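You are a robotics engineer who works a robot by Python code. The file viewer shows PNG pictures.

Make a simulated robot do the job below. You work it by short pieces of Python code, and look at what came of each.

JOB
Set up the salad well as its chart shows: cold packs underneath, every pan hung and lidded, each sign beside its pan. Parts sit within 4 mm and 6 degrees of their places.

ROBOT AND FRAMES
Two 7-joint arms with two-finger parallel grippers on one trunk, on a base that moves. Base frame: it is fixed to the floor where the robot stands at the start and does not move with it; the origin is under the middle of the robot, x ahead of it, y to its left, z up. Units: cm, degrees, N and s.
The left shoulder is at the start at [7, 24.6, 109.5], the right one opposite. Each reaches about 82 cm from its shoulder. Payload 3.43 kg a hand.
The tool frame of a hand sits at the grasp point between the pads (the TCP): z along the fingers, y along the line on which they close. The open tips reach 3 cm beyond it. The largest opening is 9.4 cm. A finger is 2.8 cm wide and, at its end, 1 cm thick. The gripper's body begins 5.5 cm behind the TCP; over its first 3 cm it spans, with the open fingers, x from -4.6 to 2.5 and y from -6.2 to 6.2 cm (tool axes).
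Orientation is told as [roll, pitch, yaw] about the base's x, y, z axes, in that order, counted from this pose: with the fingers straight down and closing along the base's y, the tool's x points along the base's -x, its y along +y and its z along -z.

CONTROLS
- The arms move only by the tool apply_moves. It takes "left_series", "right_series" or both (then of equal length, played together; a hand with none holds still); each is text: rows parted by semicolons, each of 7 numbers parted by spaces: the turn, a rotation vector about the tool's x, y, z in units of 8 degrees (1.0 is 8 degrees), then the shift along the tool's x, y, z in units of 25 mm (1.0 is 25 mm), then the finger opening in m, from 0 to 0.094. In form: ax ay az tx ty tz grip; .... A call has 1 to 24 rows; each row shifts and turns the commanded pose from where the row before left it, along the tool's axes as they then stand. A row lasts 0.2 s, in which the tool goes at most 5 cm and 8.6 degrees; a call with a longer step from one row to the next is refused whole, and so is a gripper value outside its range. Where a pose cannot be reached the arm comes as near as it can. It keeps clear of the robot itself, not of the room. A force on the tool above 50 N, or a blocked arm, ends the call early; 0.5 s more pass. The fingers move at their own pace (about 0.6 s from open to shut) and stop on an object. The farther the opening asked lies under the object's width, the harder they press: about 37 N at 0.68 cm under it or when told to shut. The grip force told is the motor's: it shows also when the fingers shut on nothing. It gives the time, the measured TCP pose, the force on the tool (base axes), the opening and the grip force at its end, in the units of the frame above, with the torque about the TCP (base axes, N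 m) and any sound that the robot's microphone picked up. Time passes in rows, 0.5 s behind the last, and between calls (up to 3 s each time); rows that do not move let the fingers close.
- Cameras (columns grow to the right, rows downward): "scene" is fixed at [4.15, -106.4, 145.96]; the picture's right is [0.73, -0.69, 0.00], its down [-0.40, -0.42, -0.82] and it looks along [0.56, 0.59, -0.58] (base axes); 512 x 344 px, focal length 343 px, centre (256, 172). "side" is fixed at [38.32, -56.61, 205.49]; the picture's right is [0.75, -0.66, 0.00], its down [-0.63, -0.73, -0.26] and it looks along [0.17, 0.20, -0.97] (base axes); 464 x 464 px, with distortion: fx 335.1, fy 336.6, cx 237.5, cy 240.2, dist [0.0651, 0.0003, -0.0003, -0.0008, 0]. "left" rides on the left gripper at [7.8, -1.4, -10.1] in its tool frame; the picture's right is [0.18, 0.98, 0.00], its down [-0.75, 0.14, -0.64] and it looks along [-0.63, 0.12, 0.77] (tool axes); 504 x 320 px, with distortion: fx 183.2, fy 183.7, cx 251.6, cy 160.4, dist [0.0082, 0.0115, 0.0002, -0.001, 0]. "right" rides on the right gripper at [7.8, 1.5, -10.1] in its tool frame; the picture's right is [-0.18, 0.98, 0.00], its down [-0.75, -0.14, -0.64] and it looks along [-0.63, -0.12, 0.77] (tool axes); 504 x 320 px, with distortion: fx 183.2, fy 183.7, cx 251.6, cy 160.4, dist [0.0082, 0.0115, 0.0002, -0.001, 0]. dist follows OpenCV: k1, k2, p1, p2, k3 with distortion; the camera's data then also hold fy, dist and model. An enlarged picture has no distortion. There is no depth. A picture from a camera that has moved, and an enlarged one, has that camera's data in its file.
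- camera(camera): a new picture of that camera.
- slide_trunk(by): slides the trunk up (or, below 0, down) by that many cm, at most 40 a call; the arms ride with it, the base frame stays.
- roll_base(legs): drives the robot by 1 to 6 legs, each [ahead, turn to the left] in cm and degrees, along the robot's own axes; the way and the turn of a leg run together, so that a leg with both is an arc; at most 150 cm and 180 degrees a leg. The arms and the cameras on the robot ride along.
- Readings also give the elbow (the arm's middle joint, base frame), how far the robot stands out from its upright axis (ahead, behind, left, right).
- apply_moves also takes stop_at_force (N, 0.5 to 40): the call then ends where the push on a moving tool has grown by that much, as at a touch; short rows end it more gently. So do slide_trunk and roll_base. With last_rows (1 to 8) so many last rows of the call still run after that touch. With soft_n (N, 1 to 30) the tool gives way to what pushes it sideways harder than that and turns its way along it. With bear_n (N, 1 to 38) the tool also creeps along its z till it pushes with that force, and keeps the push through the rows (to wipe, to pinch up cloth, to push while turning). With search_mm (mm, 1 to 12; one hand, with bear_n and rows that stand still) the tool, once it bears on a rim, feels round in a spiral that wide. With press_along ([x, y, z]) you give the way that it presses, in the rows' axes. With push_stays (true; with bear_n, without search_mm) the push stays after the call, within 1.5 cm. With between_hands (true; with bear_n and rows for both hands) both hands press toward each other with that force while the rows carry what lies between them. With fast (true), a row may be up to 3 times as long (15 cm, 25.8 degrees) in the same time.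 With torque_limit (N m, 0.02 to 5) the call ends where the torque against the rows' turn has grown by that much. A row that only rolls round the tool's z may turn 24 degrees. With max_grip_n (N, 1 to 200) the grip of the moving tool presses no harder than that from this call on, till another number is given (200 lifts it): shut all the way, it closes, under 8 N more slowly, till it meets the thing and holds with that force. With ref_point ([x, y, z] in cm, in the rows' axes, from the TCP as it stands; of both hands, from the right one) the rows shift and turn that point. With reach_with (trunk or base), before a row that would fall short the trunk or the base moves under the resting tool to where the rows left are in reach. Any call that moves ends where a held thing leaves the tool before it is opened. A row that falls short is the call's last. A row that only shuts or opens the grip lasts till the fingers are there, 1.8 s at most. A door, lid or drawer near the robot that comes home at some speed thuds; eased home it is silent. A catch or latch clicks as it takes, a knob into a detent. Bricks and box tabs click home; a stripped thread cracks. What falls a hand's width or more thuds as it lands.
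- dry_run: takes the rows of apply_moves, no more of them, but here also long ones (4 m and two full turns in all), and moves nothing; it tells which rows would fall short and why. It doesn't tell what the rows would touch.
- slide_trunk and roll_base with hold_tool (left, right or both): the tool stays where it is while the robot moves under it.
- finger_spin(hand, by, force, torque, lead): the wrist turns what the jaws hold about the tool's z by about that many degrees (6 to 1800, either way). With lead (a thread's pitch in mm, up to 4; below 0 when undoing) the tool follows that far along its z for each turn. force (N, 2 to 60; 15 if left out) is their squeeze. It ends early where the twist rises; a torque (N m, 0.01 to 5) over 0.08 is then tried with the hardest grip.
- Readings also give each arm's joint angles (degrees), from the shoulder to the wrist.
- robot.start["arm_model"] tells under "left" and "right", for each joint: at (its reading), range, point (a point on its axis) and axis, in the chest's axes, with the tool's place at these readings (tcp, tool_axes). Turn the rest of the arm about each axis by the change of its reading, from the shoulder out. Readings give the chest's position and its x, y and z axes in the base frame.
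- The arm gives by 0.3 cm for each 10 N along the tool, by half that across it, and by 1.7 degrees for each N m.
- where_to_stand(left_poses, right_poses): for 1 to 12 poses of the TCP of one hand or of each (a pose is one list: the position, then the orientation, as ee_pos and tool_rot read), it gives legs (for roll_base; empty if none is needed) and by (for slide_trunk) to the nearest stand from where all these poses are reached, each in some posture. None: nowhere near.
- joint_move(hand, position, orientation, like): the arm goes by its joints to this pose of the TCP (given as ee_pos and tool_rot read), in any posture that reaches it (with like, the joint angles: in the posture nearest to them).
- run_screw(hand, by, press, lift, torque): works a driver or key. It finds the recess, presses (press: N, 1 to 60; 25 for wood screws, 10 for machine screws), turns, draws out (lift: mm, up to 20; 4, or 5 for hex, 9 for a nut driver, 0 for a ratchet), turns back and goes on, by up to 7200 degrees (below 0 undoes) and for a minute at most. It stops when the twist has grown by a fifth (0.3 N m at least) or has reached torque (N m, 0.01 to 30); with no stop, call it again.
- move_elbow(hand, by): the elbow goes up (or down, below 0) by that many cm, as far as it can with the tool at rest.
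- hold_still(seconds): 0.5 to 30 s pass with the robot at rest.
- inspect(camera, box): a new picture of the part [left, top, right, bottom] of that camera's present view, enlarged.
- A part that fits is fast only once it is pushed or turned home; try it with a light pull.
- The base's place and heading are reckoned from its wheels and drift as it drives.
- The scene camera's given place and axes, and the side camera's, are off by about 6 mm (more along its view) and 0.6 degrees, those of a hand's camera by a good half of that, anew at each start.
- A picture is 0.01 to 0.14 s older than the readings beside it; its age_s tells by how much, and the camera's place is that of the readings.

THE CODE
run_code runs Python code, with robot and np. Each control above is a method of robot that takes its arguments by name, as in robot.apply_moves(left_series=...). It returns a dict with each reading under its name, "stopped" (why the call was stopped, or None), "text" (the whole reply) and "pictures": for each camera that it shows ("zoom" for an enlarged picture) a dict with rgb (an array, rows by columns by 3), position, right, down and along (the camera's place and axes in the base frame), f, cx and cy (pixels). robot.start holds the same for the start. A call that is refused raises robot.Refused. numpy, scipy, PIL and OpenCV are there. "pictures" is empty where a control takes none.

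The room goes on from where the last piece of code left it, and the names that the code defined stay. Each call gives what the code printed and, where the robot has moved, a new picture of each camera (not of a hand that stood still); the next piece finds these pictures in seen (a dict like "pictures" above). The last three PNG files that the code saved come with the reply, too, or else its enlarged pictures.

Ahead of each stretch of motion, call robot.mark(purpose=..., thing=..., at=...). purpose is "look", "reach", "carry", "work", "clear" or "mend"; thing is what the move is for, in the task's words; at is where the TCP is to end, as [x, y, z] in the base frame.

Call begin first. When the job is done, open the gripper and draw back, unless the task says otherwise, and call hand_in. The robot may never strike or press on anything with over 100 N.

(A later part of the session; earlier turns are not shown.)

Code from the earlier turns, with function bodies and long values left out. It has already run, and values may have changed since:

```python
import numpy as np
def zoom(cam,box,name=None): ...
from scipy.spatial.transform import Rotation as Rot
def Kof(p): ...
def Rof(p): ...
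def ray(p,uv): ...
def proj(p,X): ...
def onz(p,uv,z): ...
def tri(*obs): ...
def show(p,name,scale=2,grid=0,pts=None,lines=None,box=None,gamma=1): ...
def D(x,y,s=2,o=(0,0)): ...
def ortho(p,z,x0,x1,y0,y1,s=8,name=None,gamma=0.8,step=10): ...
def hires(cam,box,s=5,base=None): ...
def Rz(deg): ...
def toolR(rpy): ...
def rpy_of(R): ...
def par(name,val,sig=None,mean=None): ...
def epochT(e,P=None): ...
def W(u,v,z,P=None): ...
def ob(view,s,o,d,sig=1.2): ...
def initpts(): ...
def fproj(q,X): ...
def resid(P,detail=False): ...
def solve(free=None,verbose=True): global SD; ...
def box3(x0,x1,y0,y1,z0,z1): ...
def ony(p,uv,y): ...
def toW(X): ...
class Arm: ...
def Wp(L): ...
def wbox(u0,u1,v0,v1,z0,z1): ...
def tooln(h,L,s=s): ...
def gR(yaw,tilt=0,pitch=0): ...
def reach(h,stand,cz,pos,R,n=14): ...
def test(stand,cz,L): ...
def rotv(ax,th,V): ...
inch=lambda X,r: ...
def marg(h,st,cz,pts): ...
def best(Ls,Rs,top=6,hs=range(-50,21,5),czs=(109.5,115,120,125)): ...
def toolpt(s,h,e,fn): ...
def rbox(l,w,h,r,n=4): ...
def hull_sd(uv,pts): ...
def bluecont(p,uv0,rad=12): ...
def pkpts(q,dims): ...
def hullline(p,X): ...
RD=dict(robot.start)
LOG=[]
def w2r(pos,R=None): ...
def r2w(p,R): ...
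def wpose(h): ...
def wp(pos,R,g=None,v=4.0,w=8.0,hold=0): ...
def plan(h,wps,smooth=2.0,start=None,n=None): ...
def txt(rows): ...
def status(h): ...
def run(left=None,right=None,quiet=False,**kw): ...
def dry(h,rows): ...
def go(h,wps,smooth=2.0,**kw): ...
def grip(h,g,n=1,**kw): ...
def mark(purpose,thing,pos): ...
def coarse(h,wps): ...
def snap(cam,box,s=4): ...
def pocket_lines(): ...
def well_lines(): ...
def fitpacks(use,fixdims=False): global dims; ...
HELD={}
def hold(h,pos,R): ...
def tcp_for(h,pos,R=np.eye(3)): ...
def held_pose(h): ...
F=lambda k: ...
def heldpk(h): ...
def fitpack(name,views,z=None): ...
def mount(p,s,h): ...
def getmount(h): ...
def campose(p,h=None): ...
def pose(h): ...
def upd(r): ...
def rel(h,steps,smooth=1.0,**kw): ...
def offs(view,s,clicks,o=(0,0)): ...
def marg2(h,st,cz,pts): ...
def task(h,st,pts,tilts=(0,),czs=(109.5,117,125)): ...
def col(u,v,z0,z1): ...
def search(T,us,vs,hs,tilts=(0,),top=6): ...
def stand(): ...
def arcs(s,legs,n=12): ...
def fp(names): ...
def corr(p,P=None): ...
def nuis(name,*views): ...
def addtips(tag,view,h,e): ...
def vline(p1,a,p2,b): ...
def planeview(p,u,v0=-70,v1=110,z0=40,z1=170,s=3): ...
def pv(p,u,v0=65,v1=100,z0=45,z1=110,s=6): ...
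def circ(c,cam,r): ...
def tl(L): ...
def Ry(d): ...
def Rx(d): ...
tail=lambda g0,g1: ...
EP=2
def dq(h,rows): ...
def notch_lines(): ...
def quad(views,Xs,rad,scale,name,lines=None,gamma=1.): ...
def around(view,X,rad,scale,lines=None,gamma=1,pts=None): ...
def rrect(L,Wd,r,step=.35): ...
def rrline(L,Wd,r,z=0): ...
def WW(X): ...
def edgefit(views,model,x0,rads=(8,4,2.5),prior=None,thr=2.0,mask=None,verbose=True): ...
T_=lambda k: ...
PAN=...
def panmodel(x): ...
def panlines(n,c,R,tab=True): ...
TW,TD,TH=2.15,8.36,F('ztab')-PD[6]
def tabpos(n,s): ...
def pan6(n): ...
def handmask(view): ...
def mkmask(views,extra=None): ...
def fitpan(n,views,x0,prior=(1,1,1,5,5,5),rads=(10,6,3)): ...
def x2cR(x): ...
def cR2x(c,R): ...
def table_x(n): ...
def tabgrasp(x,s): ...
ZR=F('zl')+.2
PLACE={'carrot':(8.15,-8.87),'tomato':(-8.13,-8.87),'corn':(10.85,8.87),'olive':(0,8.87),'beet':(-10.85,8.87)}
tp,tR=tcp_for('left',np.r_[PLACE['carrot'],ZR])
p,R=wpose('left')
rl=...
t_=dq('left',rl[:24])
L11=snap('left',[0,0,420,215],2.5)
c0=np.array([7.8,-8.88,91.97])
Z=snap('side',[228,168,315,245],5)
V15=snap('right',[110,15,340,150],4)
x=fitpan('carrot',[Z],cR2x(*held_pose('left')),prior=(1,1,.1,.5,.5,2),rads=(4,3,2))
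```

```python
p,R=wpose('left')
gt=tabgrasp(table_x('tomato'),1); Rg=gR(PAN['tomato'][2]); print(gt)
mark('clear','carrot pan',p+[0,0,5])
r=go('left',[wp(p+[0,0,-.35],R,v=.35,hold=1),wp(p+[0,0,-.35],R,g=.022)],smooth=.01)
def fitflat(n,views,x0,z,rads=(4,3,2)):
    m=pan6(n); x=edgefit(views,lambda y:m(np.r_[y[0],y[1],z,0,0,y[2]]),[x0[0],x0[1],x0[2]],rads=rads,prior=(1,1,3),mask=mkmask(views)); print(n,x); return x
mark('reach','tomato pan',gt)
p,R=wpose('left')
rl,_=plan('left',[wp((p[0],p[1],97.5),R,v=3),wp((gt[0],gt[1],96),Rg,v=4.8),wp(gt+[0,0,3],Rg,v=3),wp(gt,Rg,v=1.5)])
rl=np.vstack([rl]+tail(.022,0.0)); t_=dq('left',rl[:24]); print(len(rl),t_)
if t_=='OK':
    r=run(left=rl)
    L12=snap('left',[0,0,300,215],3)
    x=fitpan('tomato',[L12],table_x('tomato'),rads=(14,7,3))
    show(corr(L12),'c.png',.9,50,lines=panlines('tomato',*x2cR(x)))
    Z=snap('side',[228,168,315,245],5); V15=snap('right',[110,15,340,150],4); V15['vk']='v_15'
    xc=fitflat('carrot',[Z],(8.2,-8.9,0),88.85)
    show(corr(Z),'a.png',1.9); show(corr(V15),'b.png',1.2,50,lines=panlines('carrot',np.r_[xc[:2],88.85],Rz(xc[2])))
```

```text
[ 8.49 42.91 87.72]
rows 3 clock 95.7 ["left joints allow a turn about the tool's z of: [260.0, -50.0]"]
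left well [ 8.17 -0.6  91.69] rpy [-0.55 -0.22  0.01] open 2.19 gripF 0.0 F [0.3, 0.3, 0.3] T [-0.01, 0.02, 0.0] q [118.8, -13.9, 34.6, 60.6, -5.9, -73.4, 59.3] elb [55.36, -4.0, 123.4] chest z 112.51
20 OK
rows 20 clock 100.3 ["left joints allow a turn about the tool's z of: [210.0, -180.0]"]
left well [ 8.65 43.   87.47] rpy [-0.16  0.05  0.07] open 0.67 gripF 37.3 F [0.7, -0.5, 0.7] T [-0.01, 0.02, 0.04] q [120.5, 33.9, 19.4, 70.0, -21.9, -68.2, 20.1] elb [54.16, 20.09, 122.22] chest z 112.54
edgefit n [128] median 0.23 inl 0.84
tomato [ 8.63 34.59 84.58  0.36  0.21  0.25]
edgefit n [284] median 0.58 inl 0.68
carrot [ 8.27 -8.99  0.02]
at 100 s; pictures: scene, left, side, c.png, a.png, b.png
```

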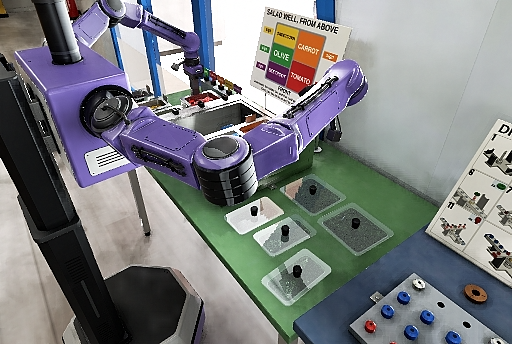

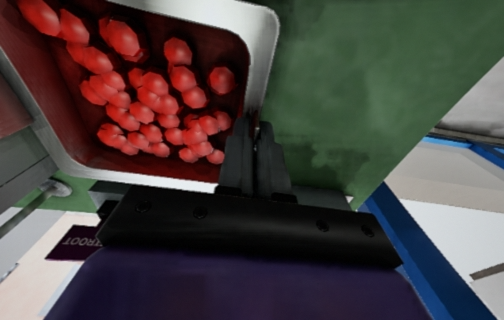

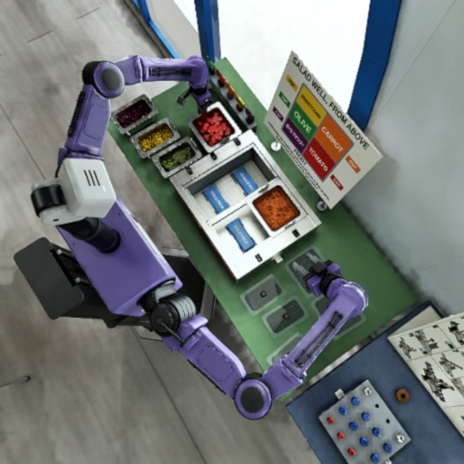

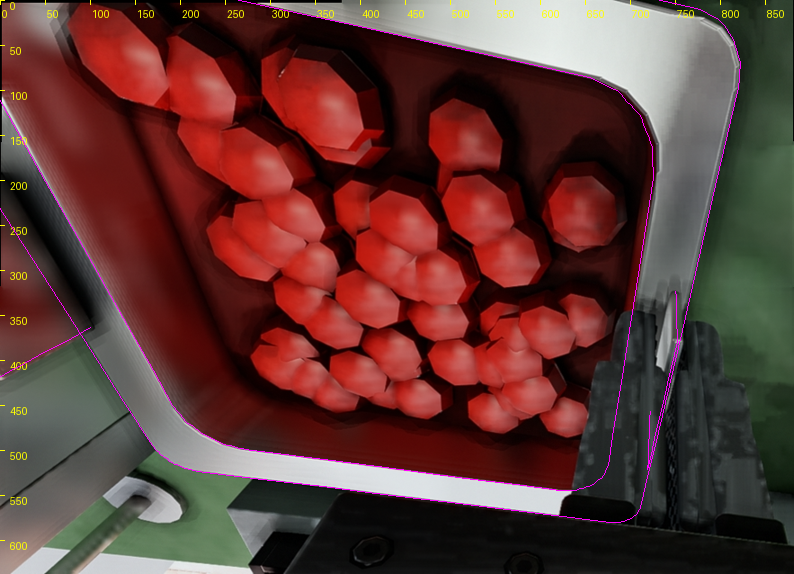

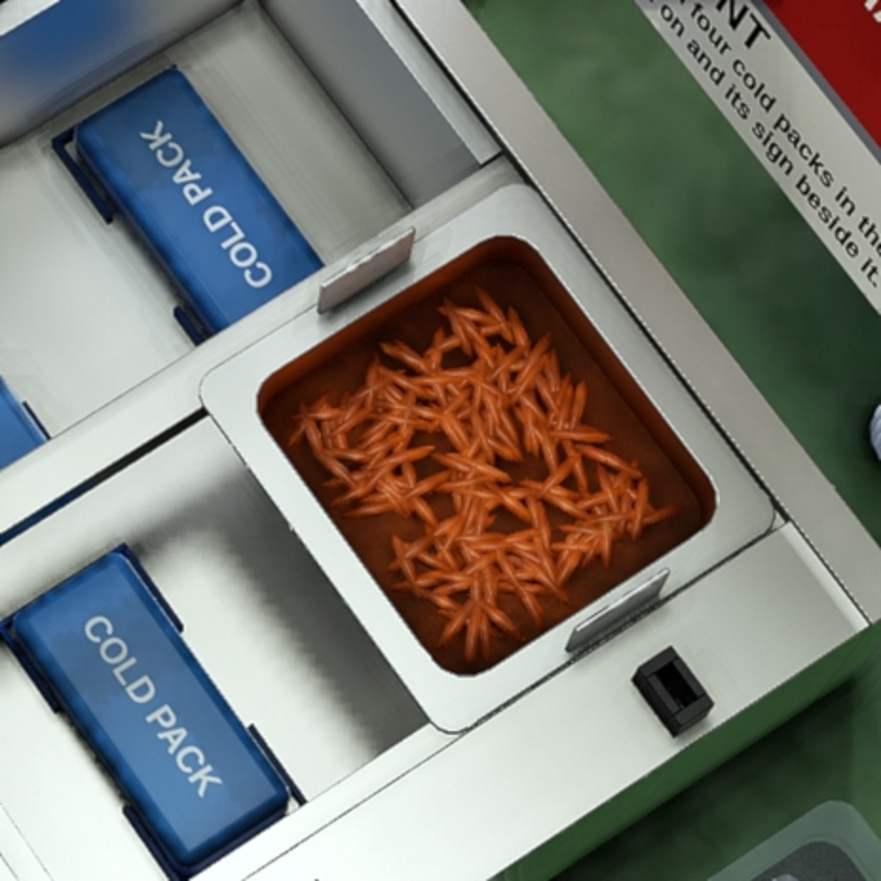

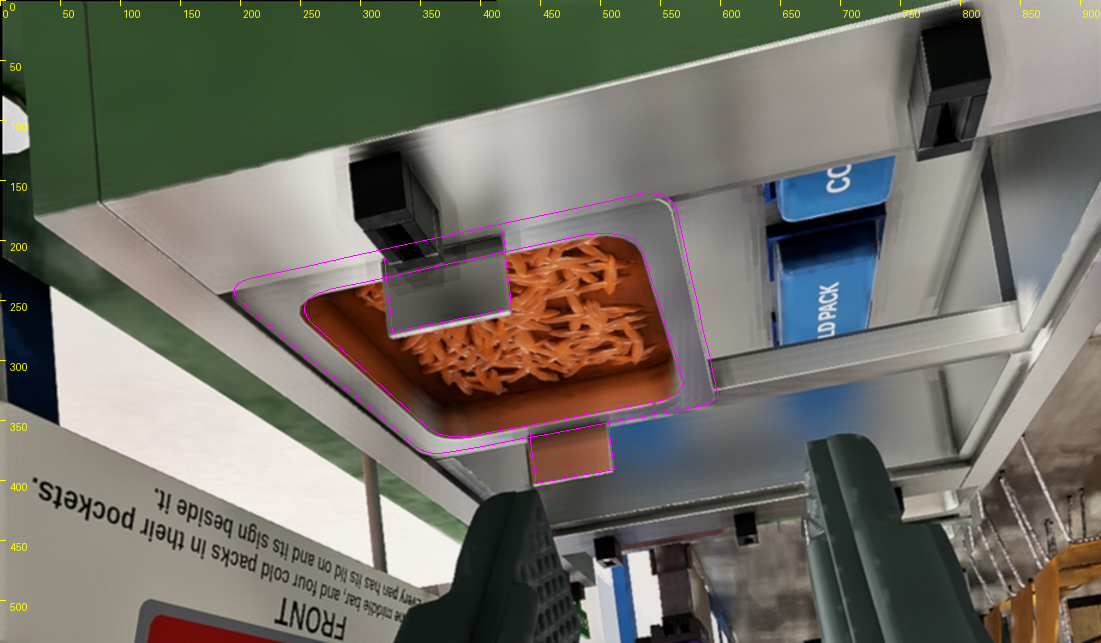

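```python
a=zoom('left',[212,90,296,160],'a.png'); b=zoom('scene',[170,65,225,110],'b.png')
print(LOG[-1]['text'])
```

```text
clock: 100.3
left_ee_pos: [83.49, 17.49, 87.61]
left_tool_rot: [-0.1, 0.2, -7.4]
left_force: [0.7, -0.5, 0.7]
left_mean force: [-0.15, -0.38, 0.14]
left_ft_torque: [-0.01, 0.02, 0.04]
left_opening: 0.67
left_finger_force: 37.3
left_joint angles: [120.5, 33.9, 19.4, 70.0, -21.9, -68.2, 20.1]
left_elbow: [54.16, 20.09, 122.22]
right_ee_pos: [65.25, -56.78, 106.08]
right_tool_rot: [0.3, -44.9, 82.3]
right_force: [0.2, 0.4, -0.1]
right_mean force: [0.1, 0.12, 0.04]
right_ft_torque: [-0.01, -0.01, 0.0]
right_opening: 4.01
right_finger_force: 0.1
right_joint angles: [117.8, 83.5, 71.3, 95.5, -10.5, -103.8, -40.7]
right_elbow: [30.43, -71.3, 114.36]
left joints allow a turn about the tool's z of: [210.0, -180.0]
trunk travel left (down, up): [-70.4, 13.6]
robot x, y, heading: [21.85, -17.58, -4.2]
stands out: [64.6, 27.2, 47.3, 58.9]
chest position: [21.54, -17.42, 112.54]
chest axes: [[0.9972, -0.0748, -0.0001], [0.0748, 0.9972, 0.0002], [0.0, -0.0002, 1.0]]
at 100 s; pictures: a.png, b.png
```

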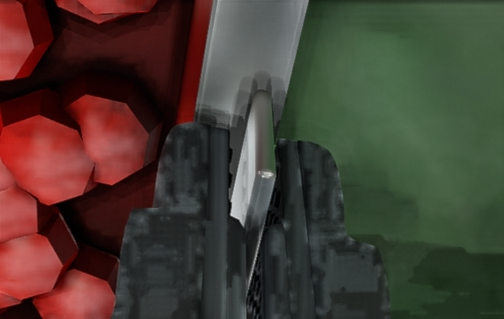

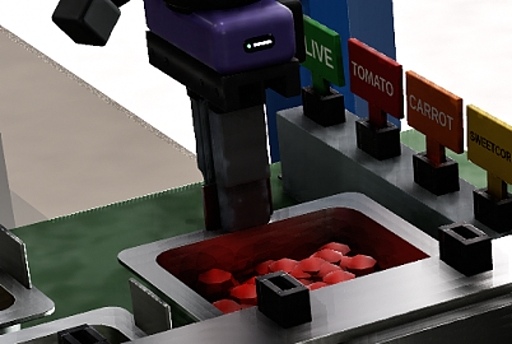

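```python
p,R=wpose('left')
mark('mend','tomato pan',p+[0,0,.4])
rows=[np.r_[np.zeros(6),.016],np.r_[0,0,0,0,0,-.4/2.5,.016],np.r_[np.zeros(6),.016],np.r_[np.zeros(6),0],np.r_[np.zeros(6),0]]
r=run(left=rows)
L12=snap('left',[0,0,300,215],3)
x=fitpan('tomato',[L12],table_x('tomato'),rads=(14,7,3)); hold('left',*x2cR(x))
def tabgrasp(x,s):
    c,R=x2cR(x); return c+R@np.array([0,s*TD,0])+[0,0,3.35]
```

```text
rows 5 clock 102.3 ["left joints allow a turn about the tool's z of: [210.0, -180.0]"]
left well [ 8.77 42.92 87.99] rpy [-0.01 -0.    0.05] open 0.26 gripF 36.8 F [-0.2, 0.1, 0.0] T [0.03, -0.18, -0.04] q [121.0, 33.8, 19.2, 70.1, -21.7, -68.6, 20.3] elb [54.0, 20.19, 122.78] chest z 112.54
edgefit n [154] median 0.26 inl 0.85
tomato [ 8.72 34.52 84.71  0.44  0.19  0.22]
in hand [ 0.07 -8.4   3.28] [-179.55   -0.19  179.83]
at 102 s; pictures: scene, left, side, 478_zoom.png, 479_zoom.png, 480_zoom.png
```

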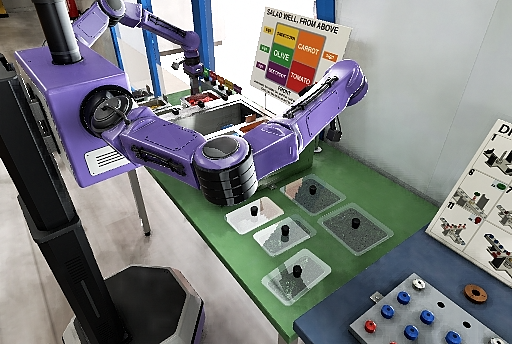

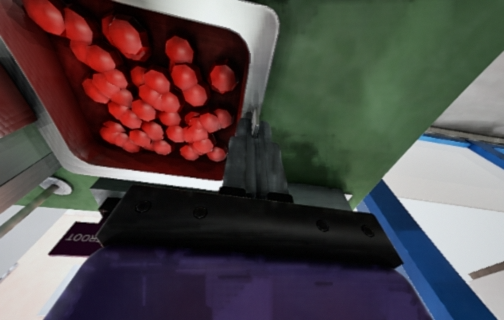

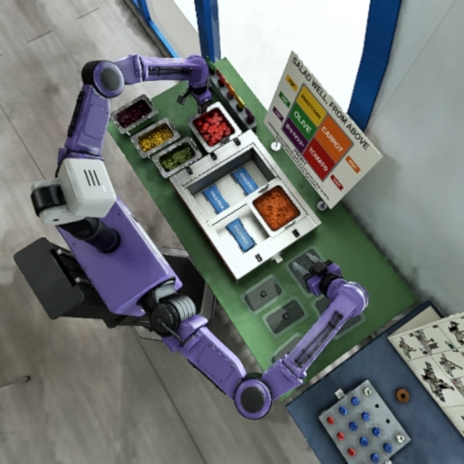

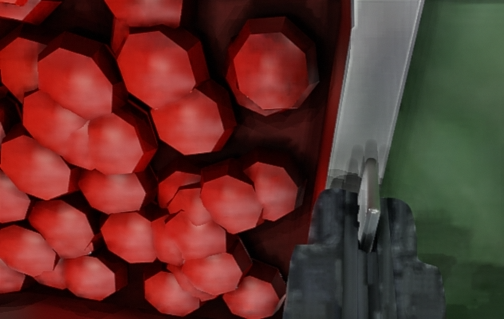

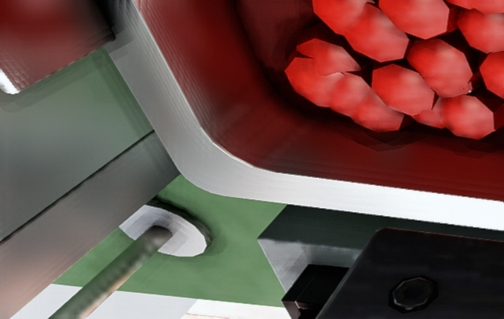

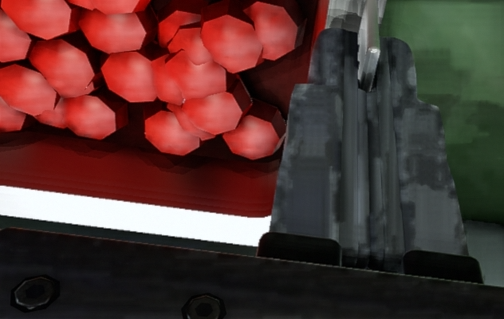

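```python
ZR=88.88
p,R=wpose('left'); t_h,R_h=HELD['left']
tp,tR=tcp_for('left',np.r_[PLACE['tomato'],ZR]); tR=Rx(-.3)@tR; print(tp,rpy_of(tR))
mark('carry','tomato pan',tp)
r=go('left',[wp(p+[0,0,1],R,v=1),wp((p[0]-.3,p[1],102.8),tR,v=3)],smooth=2.5)
if RD['left_opening']<.36 and abs(RD['left_ft_torque'][0])<.8:
    rl,_=plan('left',[wp((tp[0]-.05,tp[1],102.6),tR,v=4.2),wp(tp+[-.05,0,3.3],tR,v=2.5)],smooth=3)
    t_=dq('left',rl[:24]); print(len(rl),t_)
    if t_=='OK':
        r=run(left=rl)
        L13=snap('left',[0,0,420,215],2.5); nuis('L13',L13)
        x=fitpan('tomato',[L13],cR2x(*held_pose('left')),rads=(14,7,3)); hold('left',*x2cR(x))
        Z=snap('side',[205,178,305,270],5); V16=snap('right',[150,15,380,150],4); V16['vk']='v_15'
        x=fitpan('tomato',[Z,V16],x,rads=(7,5,3))
        show(corr(Z),'a.png',1.7,lines=panlines('tomato',*x2cR(x))+well_lines())
        show(corr(V16),'b.png',1.2,50,lines=panlines('tomato',*x2cR(x))+well_lines())
```

```text
[-8.05 -0.45 92.09] [-0.75 -0.19 -0.16]
rows 9 clock 104.9 ["left joints allow a turn about the tool's z of: [220.0, -180.0]"]
left well [  8.41  43.11 102.8 ] rpy [-0.55  0.16 -0.27] open 0.26 gripF 37.5 F [0.2, 0.5, -8.1] T [0.65, -0.1, 0.0] q [136.8, 33.1, 18.7, 68.6, -11.3, -89.6, 25.9] elb [50.79, 20.31, 128.52] chest z 112.29
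17 OK
rows 17 clock 109.2 ["left joints allow a turn about the tool's z of: [320.0, -40.0]"]
left well [-8.11 -0.5  95.51] rpy [-0.89 -0.28 -0.1 ] open 0.26 gripF 36.9 F [-0.5, 0.0, -8.1] T [0.64, -0.07, 0.02] q [147.7, -8.3, 42.3, 104.7, -6.4, -54.5, 66.1] elb [46.87, -0.99, 135.21] chest z 112.36
edgefit n [152] median 0.17 inl 0.7
tomato [-8.17 -8.96 92.27 -0.22 -0.17 -0.07]
in hand [ 0.06 -8.41  3.37] [-179.33   -0.11  179.97]
edgefit n [278, 246] median 0.62 inl 0.7
tomato [-8.13 -9.06 92.44 -0.56 -0.63  0.02]
at 109 s; pictures: scene, left, side, a.png, b.png
```

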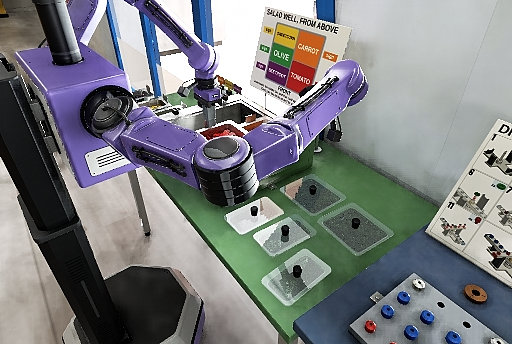

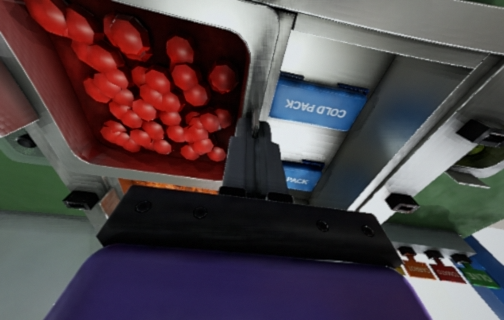

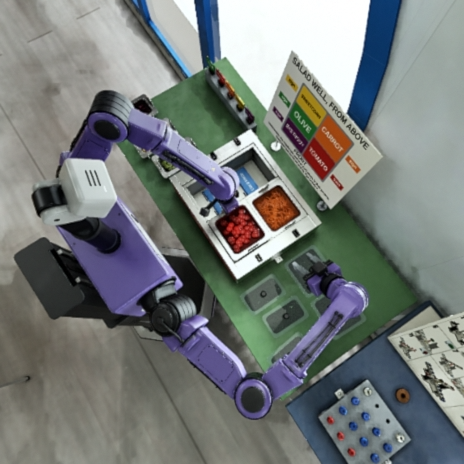

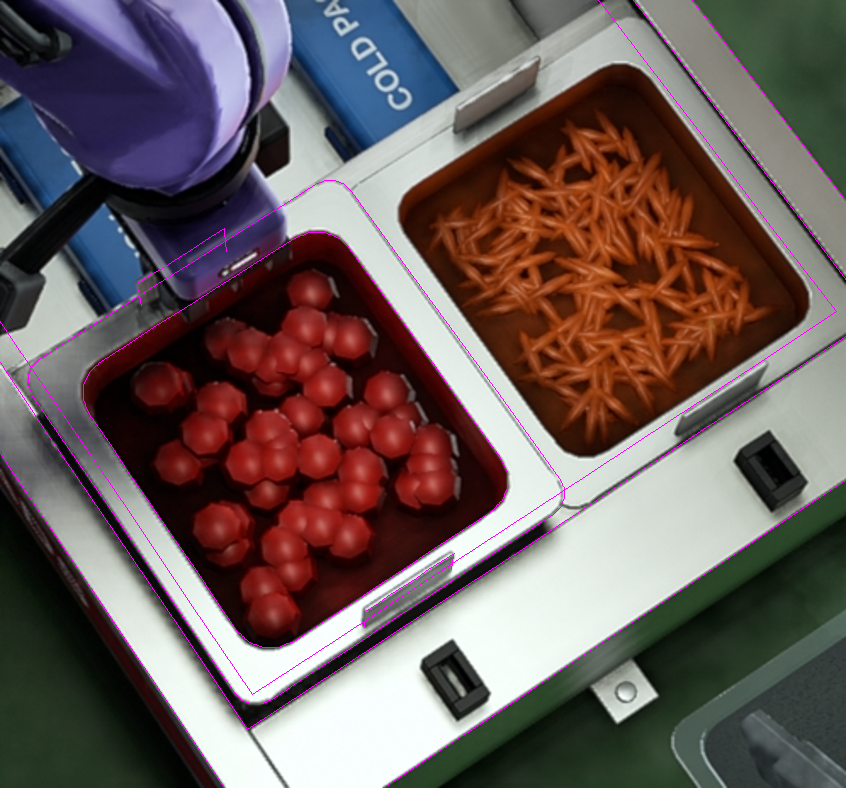

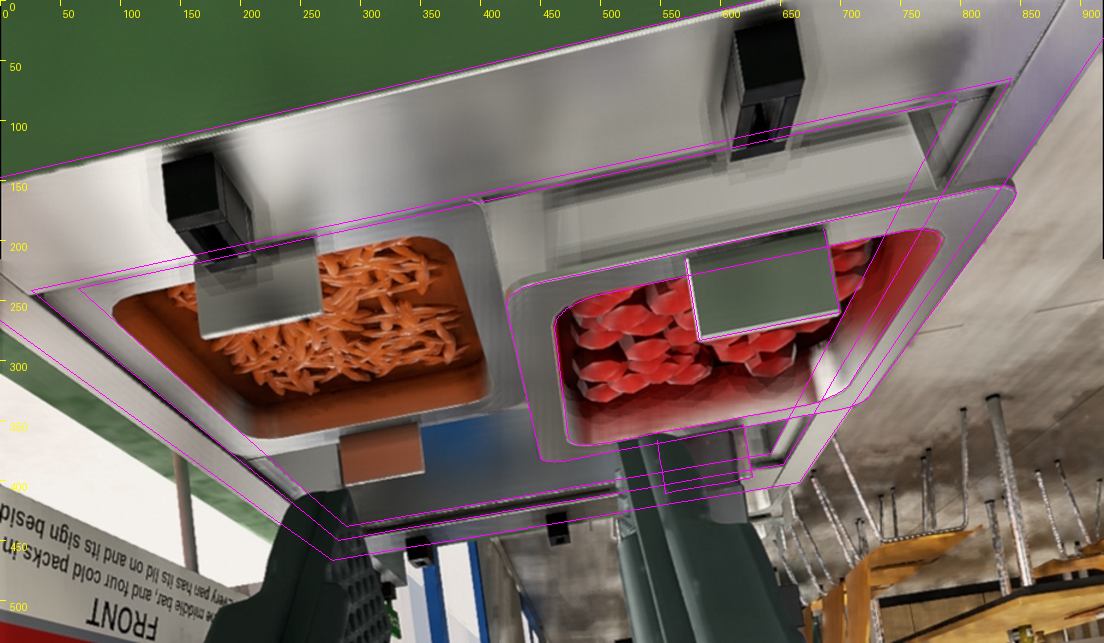

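```python
xs=fitflat('tomato',[Z],(-8.13,-9,0),92.28)
c0=np.r_[(xs[:2]+[-8.17,-8.96])/2,92.28]; print(c0)
r=rel('left',[(np.array([-8.08,-8.85,90.4])-c0,.55),(np.array([-8.08,-8.85,88.3])-c0,.35)],stop_at_force=6)
print(cR2x(*held_pose('left')))
Z=snap('side',[205,178,305,270],5); V16=snap('right',[150,15,380,150],4); V16['vk']='v_15'
xs=fitflat('tomato',[Z],(-8.1,-8.9,0),88.95)
show(corr(Z),'a.png',1.7); show(corr(V16),'b.png',1.2,50)
```

```text
edgefit n [277] median 0.55 inl 0.84
tomato [-8.12 -9.02 -0.12]
[-8.15 -8.99 92.28]
STOPPED stopped in row 11 (left hand): the force on the tool changed by as much as was asked; the commanded pose now lies on the row's line, as far along as the tool got
rows 11 clock 112.0 ["left joints allow a turn about the tool's z of: [320.0, -20.0]", "stopped in row 11 (left hand): the force on the tool changed by as much as was asked; the commanded pose now lies on the row's line, as far along as the tool got"]
left well [-8.07 -0.46 92.25] rpy [-1.13 -0.14 -0.09] open 0.26 gripF 37.2 F [-0.1, -0.7, -5.9] T [0.67, 0.0, 0.01] q [144.2, -10.6, 40.3, 104.9, -8.8, -49.1, 64.8] elb [47.8, -2.1, 133.97] chest z 112.4
[-8.13 -8.93 89.05 -0.46 -0.02 -0.06]
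edgefit n [279] median 0.51 inl 0.85
tomato [-8.21 -9.02 -0.03]
at 112 s; pictures: scene, left, side, a.png, b.png
```

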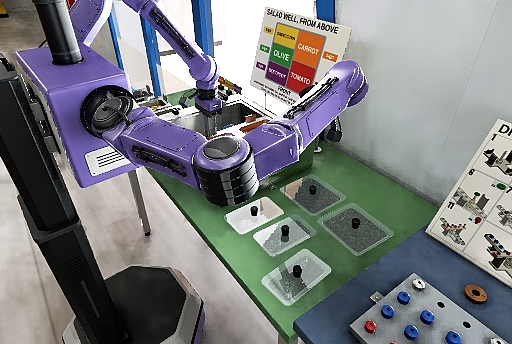

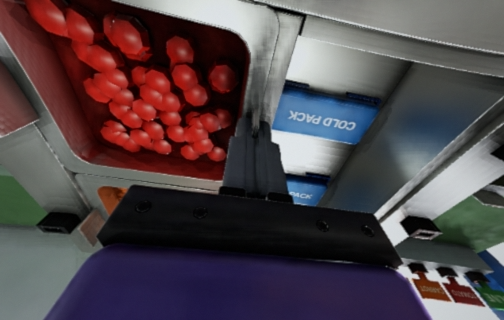

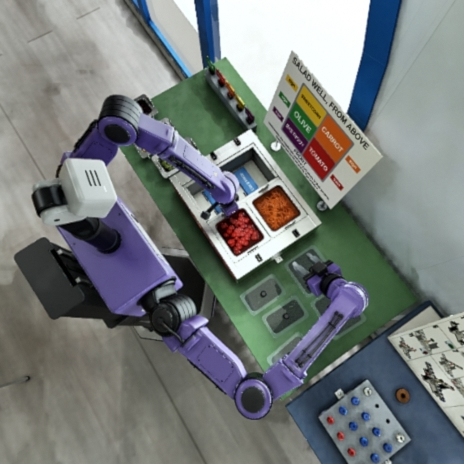

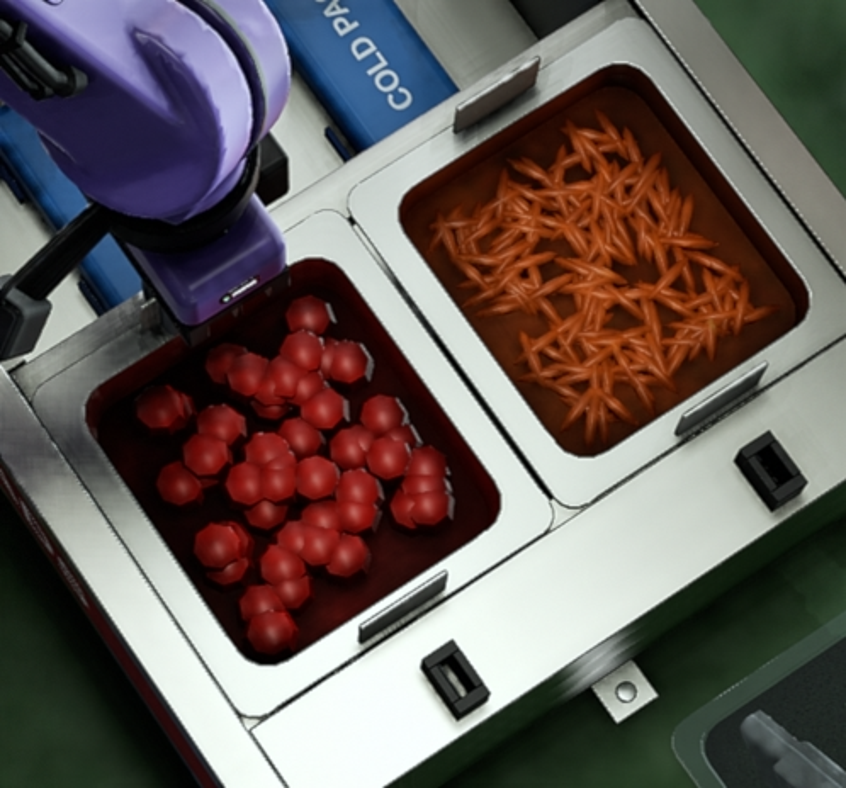

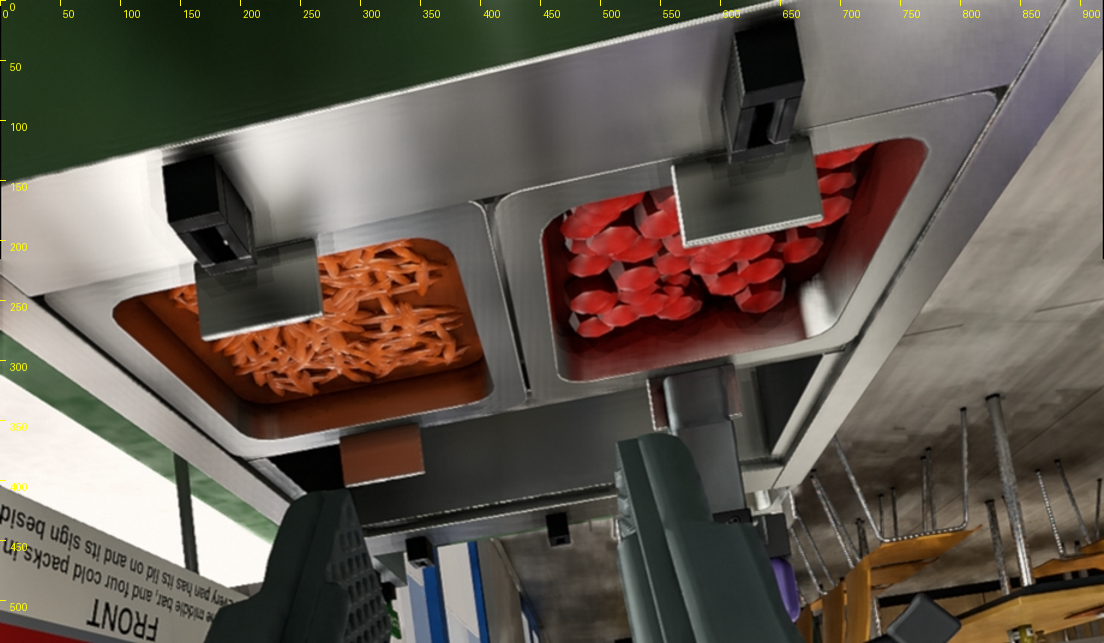

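```python
def release_pan(n,dz=-.25):
    p,R=wpose('left'); mark('clear',n+' pan',p+[0,0,5])
    return go('left',[wp(p+[0,0,dz],R,v=.35,hold=1),wp(p+[0,0,dz],R,g=.02)],smooth=.01)
def to_tab(n,label,hover=3.5):
    x0=table_x(n); gt=tabgrasp(x0,-1); Rg=gR(x0[5]-180); p,R=wpose('left')
    rl,_=plan('left',[wp((p[0],p[1],98),R,v=3),wp((gt[0],gt[1],97),Rg,v=4.8,w=8.4,g=.022),wp(gt+[0,0,hover],Rg,v=3)])
    t_=dq('left',rl[:24]); print(len(rl),t_,gt)
    if t_!='OK': return None
    mark('reach',label,gt); run(left=rl)
    V=snap('left',[40,0,330,215],3); x=fitpan(n,[V],x0,prior=(1,1,.01,.01,.01,2))
    show(corr(V),'c.png',.9,50,lines=panlines(n,*x2cR(x))); return x
r=release_pan('tomato')
xh=to_tab('corn','sweetcorn pan')
Z=snap('side',[205,178,305,270],5); xs=fitflat('tomato',[Z],(-8.1,-8.9,0),88.88); show(corr(Z),'a.png',1.4)
```

```text
rows 2 clock 112.9 ["left joints allow a turn about the tool's z of: [320.0, -20.0]"]
left well [-8.04 -0.7  91.96] rpy [-1.13 -0.3  -0.06] open 1.93 gripF 0.1 F [-0.4, 0.8, 0.6] T [0.0, -0.02, 0.0] q [143.9, -11.1, 40.2, 104.6, -8.9, -48.7, 64.8] elb [48.27, -2.27, 133.38] chest z 112.36
17 OK [-5.45 43.6  87.95]
rows 17 clock 117.0 ["left joints allow a turn about the tool's z of: [130.0, -300.0]"]
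left well [-5.54 43.71 91.55] rpy [  0.15  -0.43 -89.94] open 2.07 gripF 0.1 F [0.2, -0.4, 1.0] T [0.01, 0.02, -0.02] q [152.3, 67.9, 14.1, 108.2, -51.4, -82.7, -45.9] elb [40.17, 32.29, 121.37] chest z 112.38
edgefit n [236] median 0.47 inl 0.69
corn [-13.76  43.54  84.56  -0.     0.    90.09]
edgefit n [284] median 0.6 inl 0.74
tomato [-8.19 -9.06 -0.21]
at 117 s; pictures: scene, left, side, c.png, a.png
```

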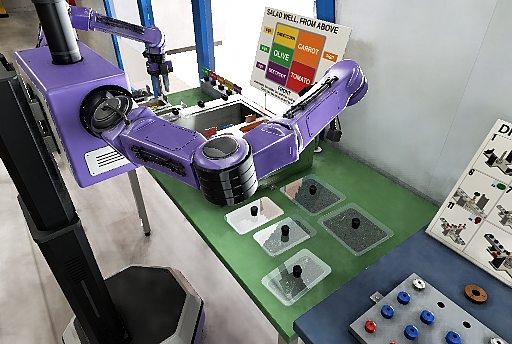

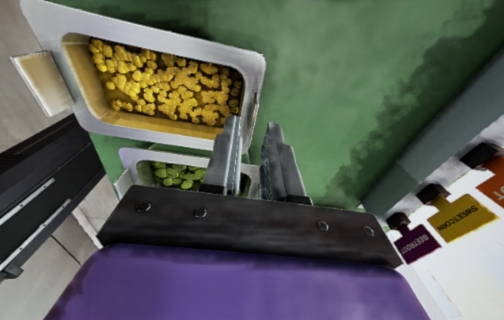

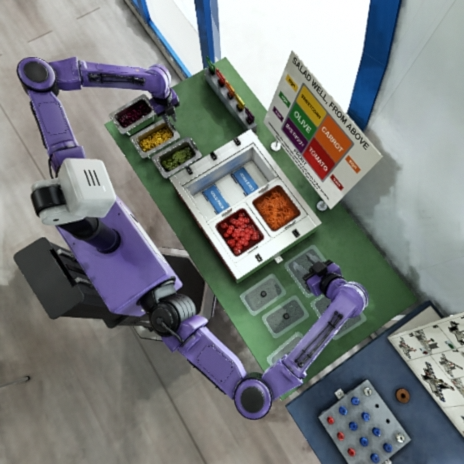

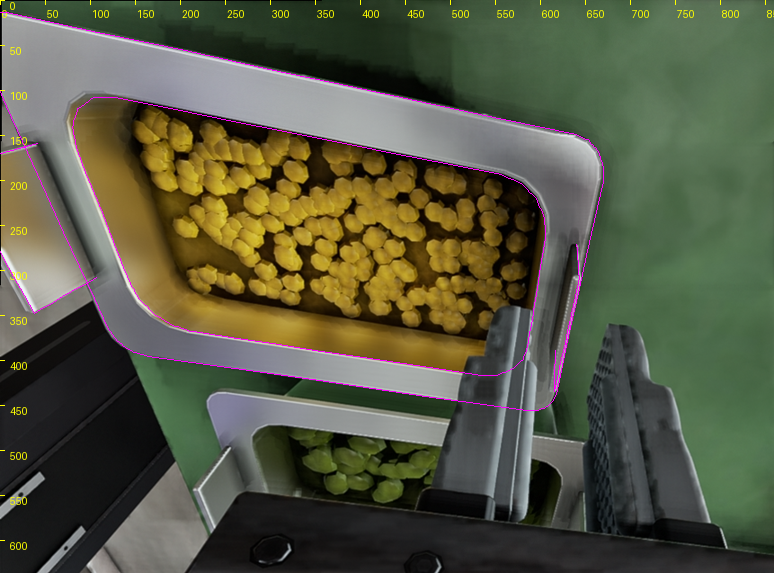

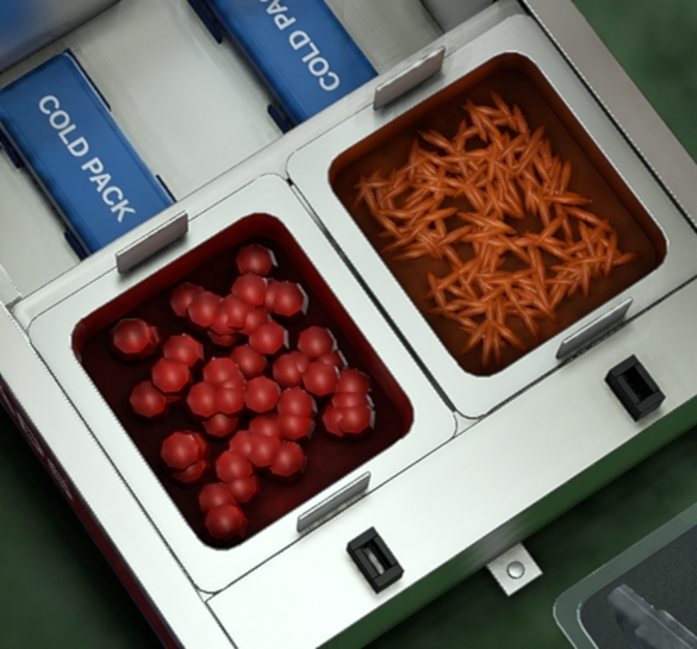

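```python
def pinch(n,x,label):
    gt=tabgrasp(x,-1); Rg=gR(x[5]-180)
    rl,_=plan('left',[wp(gt,Rg,v=1.4)],smooth=1.5)
    run(left=np.vstack([rl]+tail(.022,0.0)))
    if RD['left_opening']>.36: print('BAD GRIP'); return False
    V=snap('left',[20,0,300,215],3); x=fitpan(n,[V],x,rads=(12,6,3)); hold('left',*x2cR(x)); return True
def carry_small(n,label,du,mid=None):
    p,R=wpose('left'); tp,tR=tcp_for('left',np.r_[PLACE[n],ZR],Rz(180)); tR=Rx(-.3)@tR; tp=tp+[du,0,0]
    w=[wp((p[0],p[1],100),R,v=3.2)]+([wp(mid,Rz(25)@R,v=4)] if mid is not None else [])+[wp((tp[0],tp[1],102.8),tR,v=4,w=8.2),wp(tp+[0,0,3.3],tR,v=2.6)]
    rl,S=plan('left',w,smooth=3); t_=dq('left',rl[:24]); print(len(rl),t_,tp,rpy_of(tR))
    # lowest clearance of the pan's bottom over the things it passes
    Re,te=epochT(EP); Rs=pose('left')[1]; worst=9
    for s_ in S:
        pp,RR=r2w(s_[:3],Rot.from_rotvec(s_[3:6]).as_matrix()@Rs); c=pp+RR@HELD['left'][0]; Rp=RR@HELD['left'][1]
        B=np.array([(a,b,-6.5) for a in(-3.8,0,3.8) for b in np.linspace(-7.2,7.2,5)])@Rp.T+c
        for b in B:
            top=0
            if abs(b[0])<18.9 and abs(b[1])<23.4 and not(abs(b[0])<15.3 and 1.1<b[1]<16.6): top=91.7 if (abs(b[1])>19.5 or b[1]<1) else 89.2
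            worst=min(worst,b[2]-top)
    print('clearance',round(worst,1))
    if t_!='OK' or worst<.4: return None
    mark('carry',label,tp); run(left=rl); return look_small(n)
def look_small(n):
    V=snap('left',[0,0,420,215],2.5); x=fitpan(n,[V],cR2x(*held_pose('left')),rads=(12,6,3)); hold('left',*x2cR(x))
    Z=snap('side',[183,140,278,235],5); Vr=snap('right',[150,60,340,150],5)
    xs=fitflat(n,[Z],(x[0],x[1],x[5]),x[2],rads=(7,4,2))
    show(corr(Z),'a.png',1.7,lines=panlines(n,np.r_[xs[:2],x[2]],Rz(xs[2]))); show(corr(V),'c.png',1,50,lines=panlines(n,*x2cR(x))+well_lines())
    globals().update(Vl=V,Zs=Z,Vr=Vr); return x,xs
if pinch('corn',xh,'sweetcorn pan'): res=carry_small('corn','sweetcorn pan',-.25,mid=(-2,39,102.6))
```

```text
rows 8 clock 119.6 ["left joints allow a turn about the tool's z of: [130.0, -310.0]"]
left well [-5.41 43.6  87.84] rpy [ -0.03   0.22 -89.88] open 0.28 gripF 37.2 F [-1.2, 0.6, 0.2] T [0.01, -0.02, 0.02] q [144.8, 66.6, 15.8, 107.5, -55.9, -76.1, -46.7] elb [41.68, 32.14, 120.62] chest z 112.36
edgefit n [193] median 0.35 inl 0.73
corn [-13.82  43.64  84.55   0.14   0.25  89.73]
in hand [ 0.05 -8.4   3.29] [-179.89   -0.47    0.39]
21 OK [10.62 17.26 92.19] [-0.19  0.47  0.39]
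clearance 1.2
rows 21 clock 124.6 ["left joints allow a turn about the tool's z of: [250.0, -150.0]"]
left well [10.56 17.2  95.39] rpy [0.3  0.49 0.43] open 0.27 gripF 37.3 F [0.2, 1.1, -3.8] T [0.4, -0.04, 0.02] q [127.9, 3.7, 23.9, 71.9, -3.7, -73.0, 42.1] elb [54.97, 5.22, 128.02] chest z 112.33
edgefit n [205] median 0.43 inl 0.68
corn [  10.5     8.76   92.12   -1.86    0.24 -179.43]
in hand [ 0.1  -8.46  3.22] [178.44  -0.73  -0.15]
edgefit n [259] median 0.32 inl 0.86
corn [  10.44    8.88 -179.81]
at 125 s; pictures: scene, left, side, a.png, c.png
```

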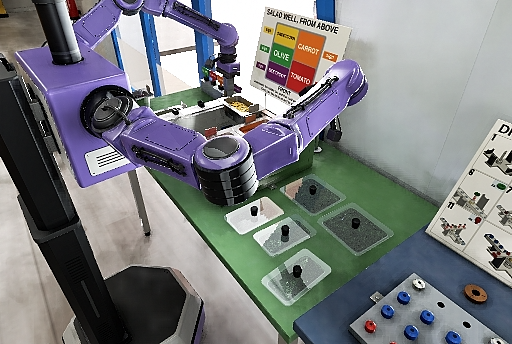

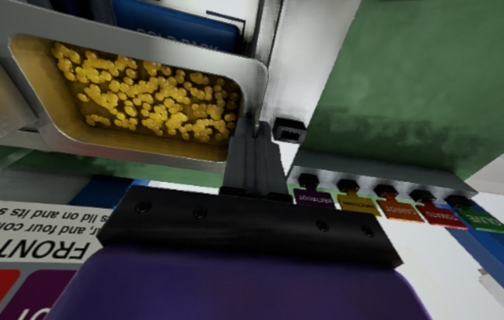

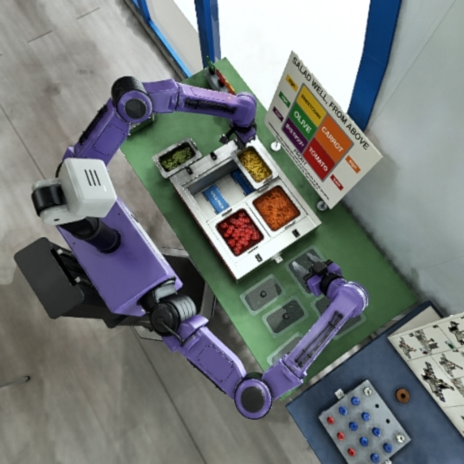

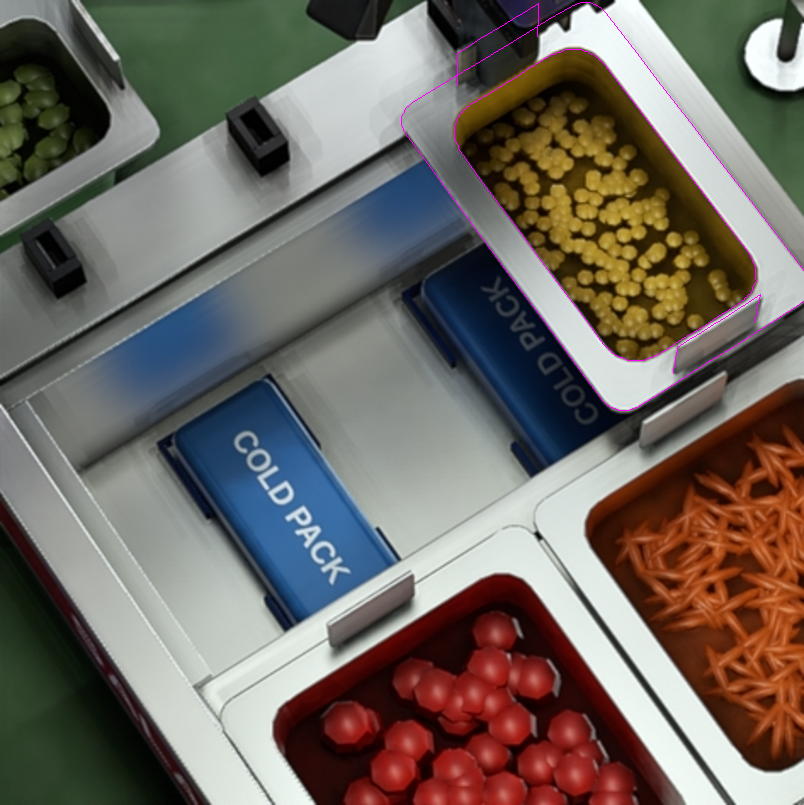

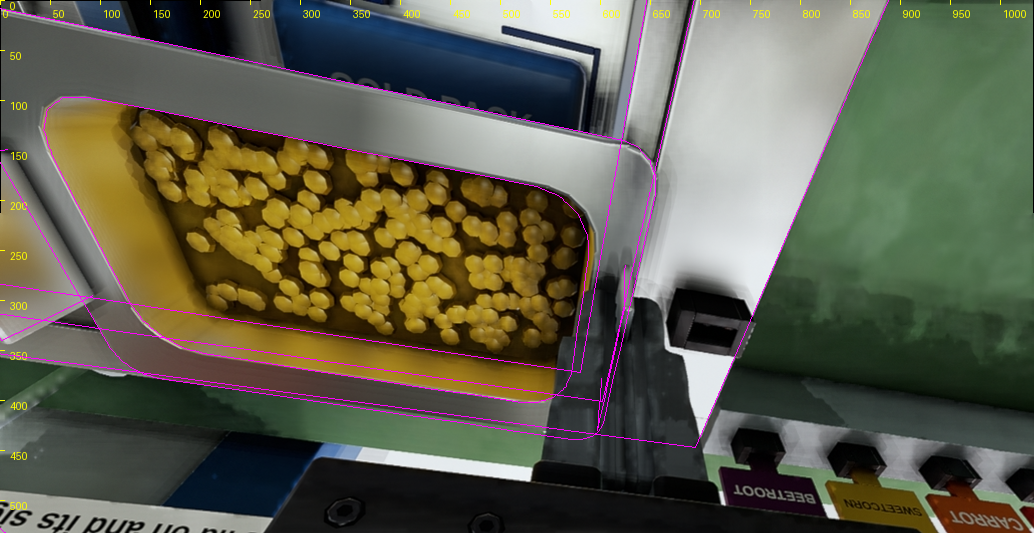

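```python
def nominal_small(dx=.06): HELD['left']=(np.array([dx,-8.39,3.35]),(Rx(-.4)@gR(0)).T@Rz(180))
def seat_small(n,meas,steps,force=5):
    c,Rp=held_pose('left'); off=np.array(meas[:3])-c; dyaw=meas[3]-((np.degrees(np.arctan2(Rp[1,0],Rp[0,0]))%360)-180); print('offset',off,dyaw)
    w=[]
    for pos,v in steps:
        tp,tR=tcp_for('left',np.array(pos)-off,Rz(180-dyaw)); w.append(wp(tp,tR,v=v))
    go('left',w,smooth=1,stop_at_force=force); print('pan now',cR2x(*held_pose('left'))[:3]+off)
    Z=snap('side',[183,140,290,245],5); show(corr(Z),'a.png',1.7); xs=fitflat(n,[Z],(*PLACE[n],180),88.95)
    Vr=snap('right',[150,60,340,150],5); show(Vr,'b.png',1.1); return xs
nominal_small()
xs=seat_small('corn',(10.5,8.86,92.05,.3),[((10.72,8.85,90.3),.55),((10.72,8.85,89.15),.45),((10.95,8.86,89.05),.15),((10.95,8.86,88.4),.25)])
```

```text
offset [-0.03  0.03  0.05] -0.12518564314767106
STOPPED stopped in row 11 (left hand): the force on the tool changed by as much as was asked; the commanded pose now lies on the row's line, as far along as the tool got
rows 12 clock 127.4 ["left joints allow a turn about the tool's z of: [240.0, -150.0]", "stopped in row 11 (left hand): the force on the tool changed by as much as was asked; the commanded pose now lies on the row's line, as far along as the tool got"]
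left well [11.16 17.33 92.24] rpy [-0.68  0.11 -0.19] open 0.27 gripF 36.6 F [-0.7, -0.8, -1.4] T [0.42, 0.18, 0.02] q [124.0, 3.5, 23.3, 70.7, -5.0, -68.9, 39.5] elb [55.94, 5.25, 125.87] chest z 112.33
pan now [11.03  8.93 89.04]
edgefit n [265] median 0.27 inl 0.81
corn [ 10.92   8.87 179.86]
at 127 s; pictures: scene, left, side, a.png, b.png
```

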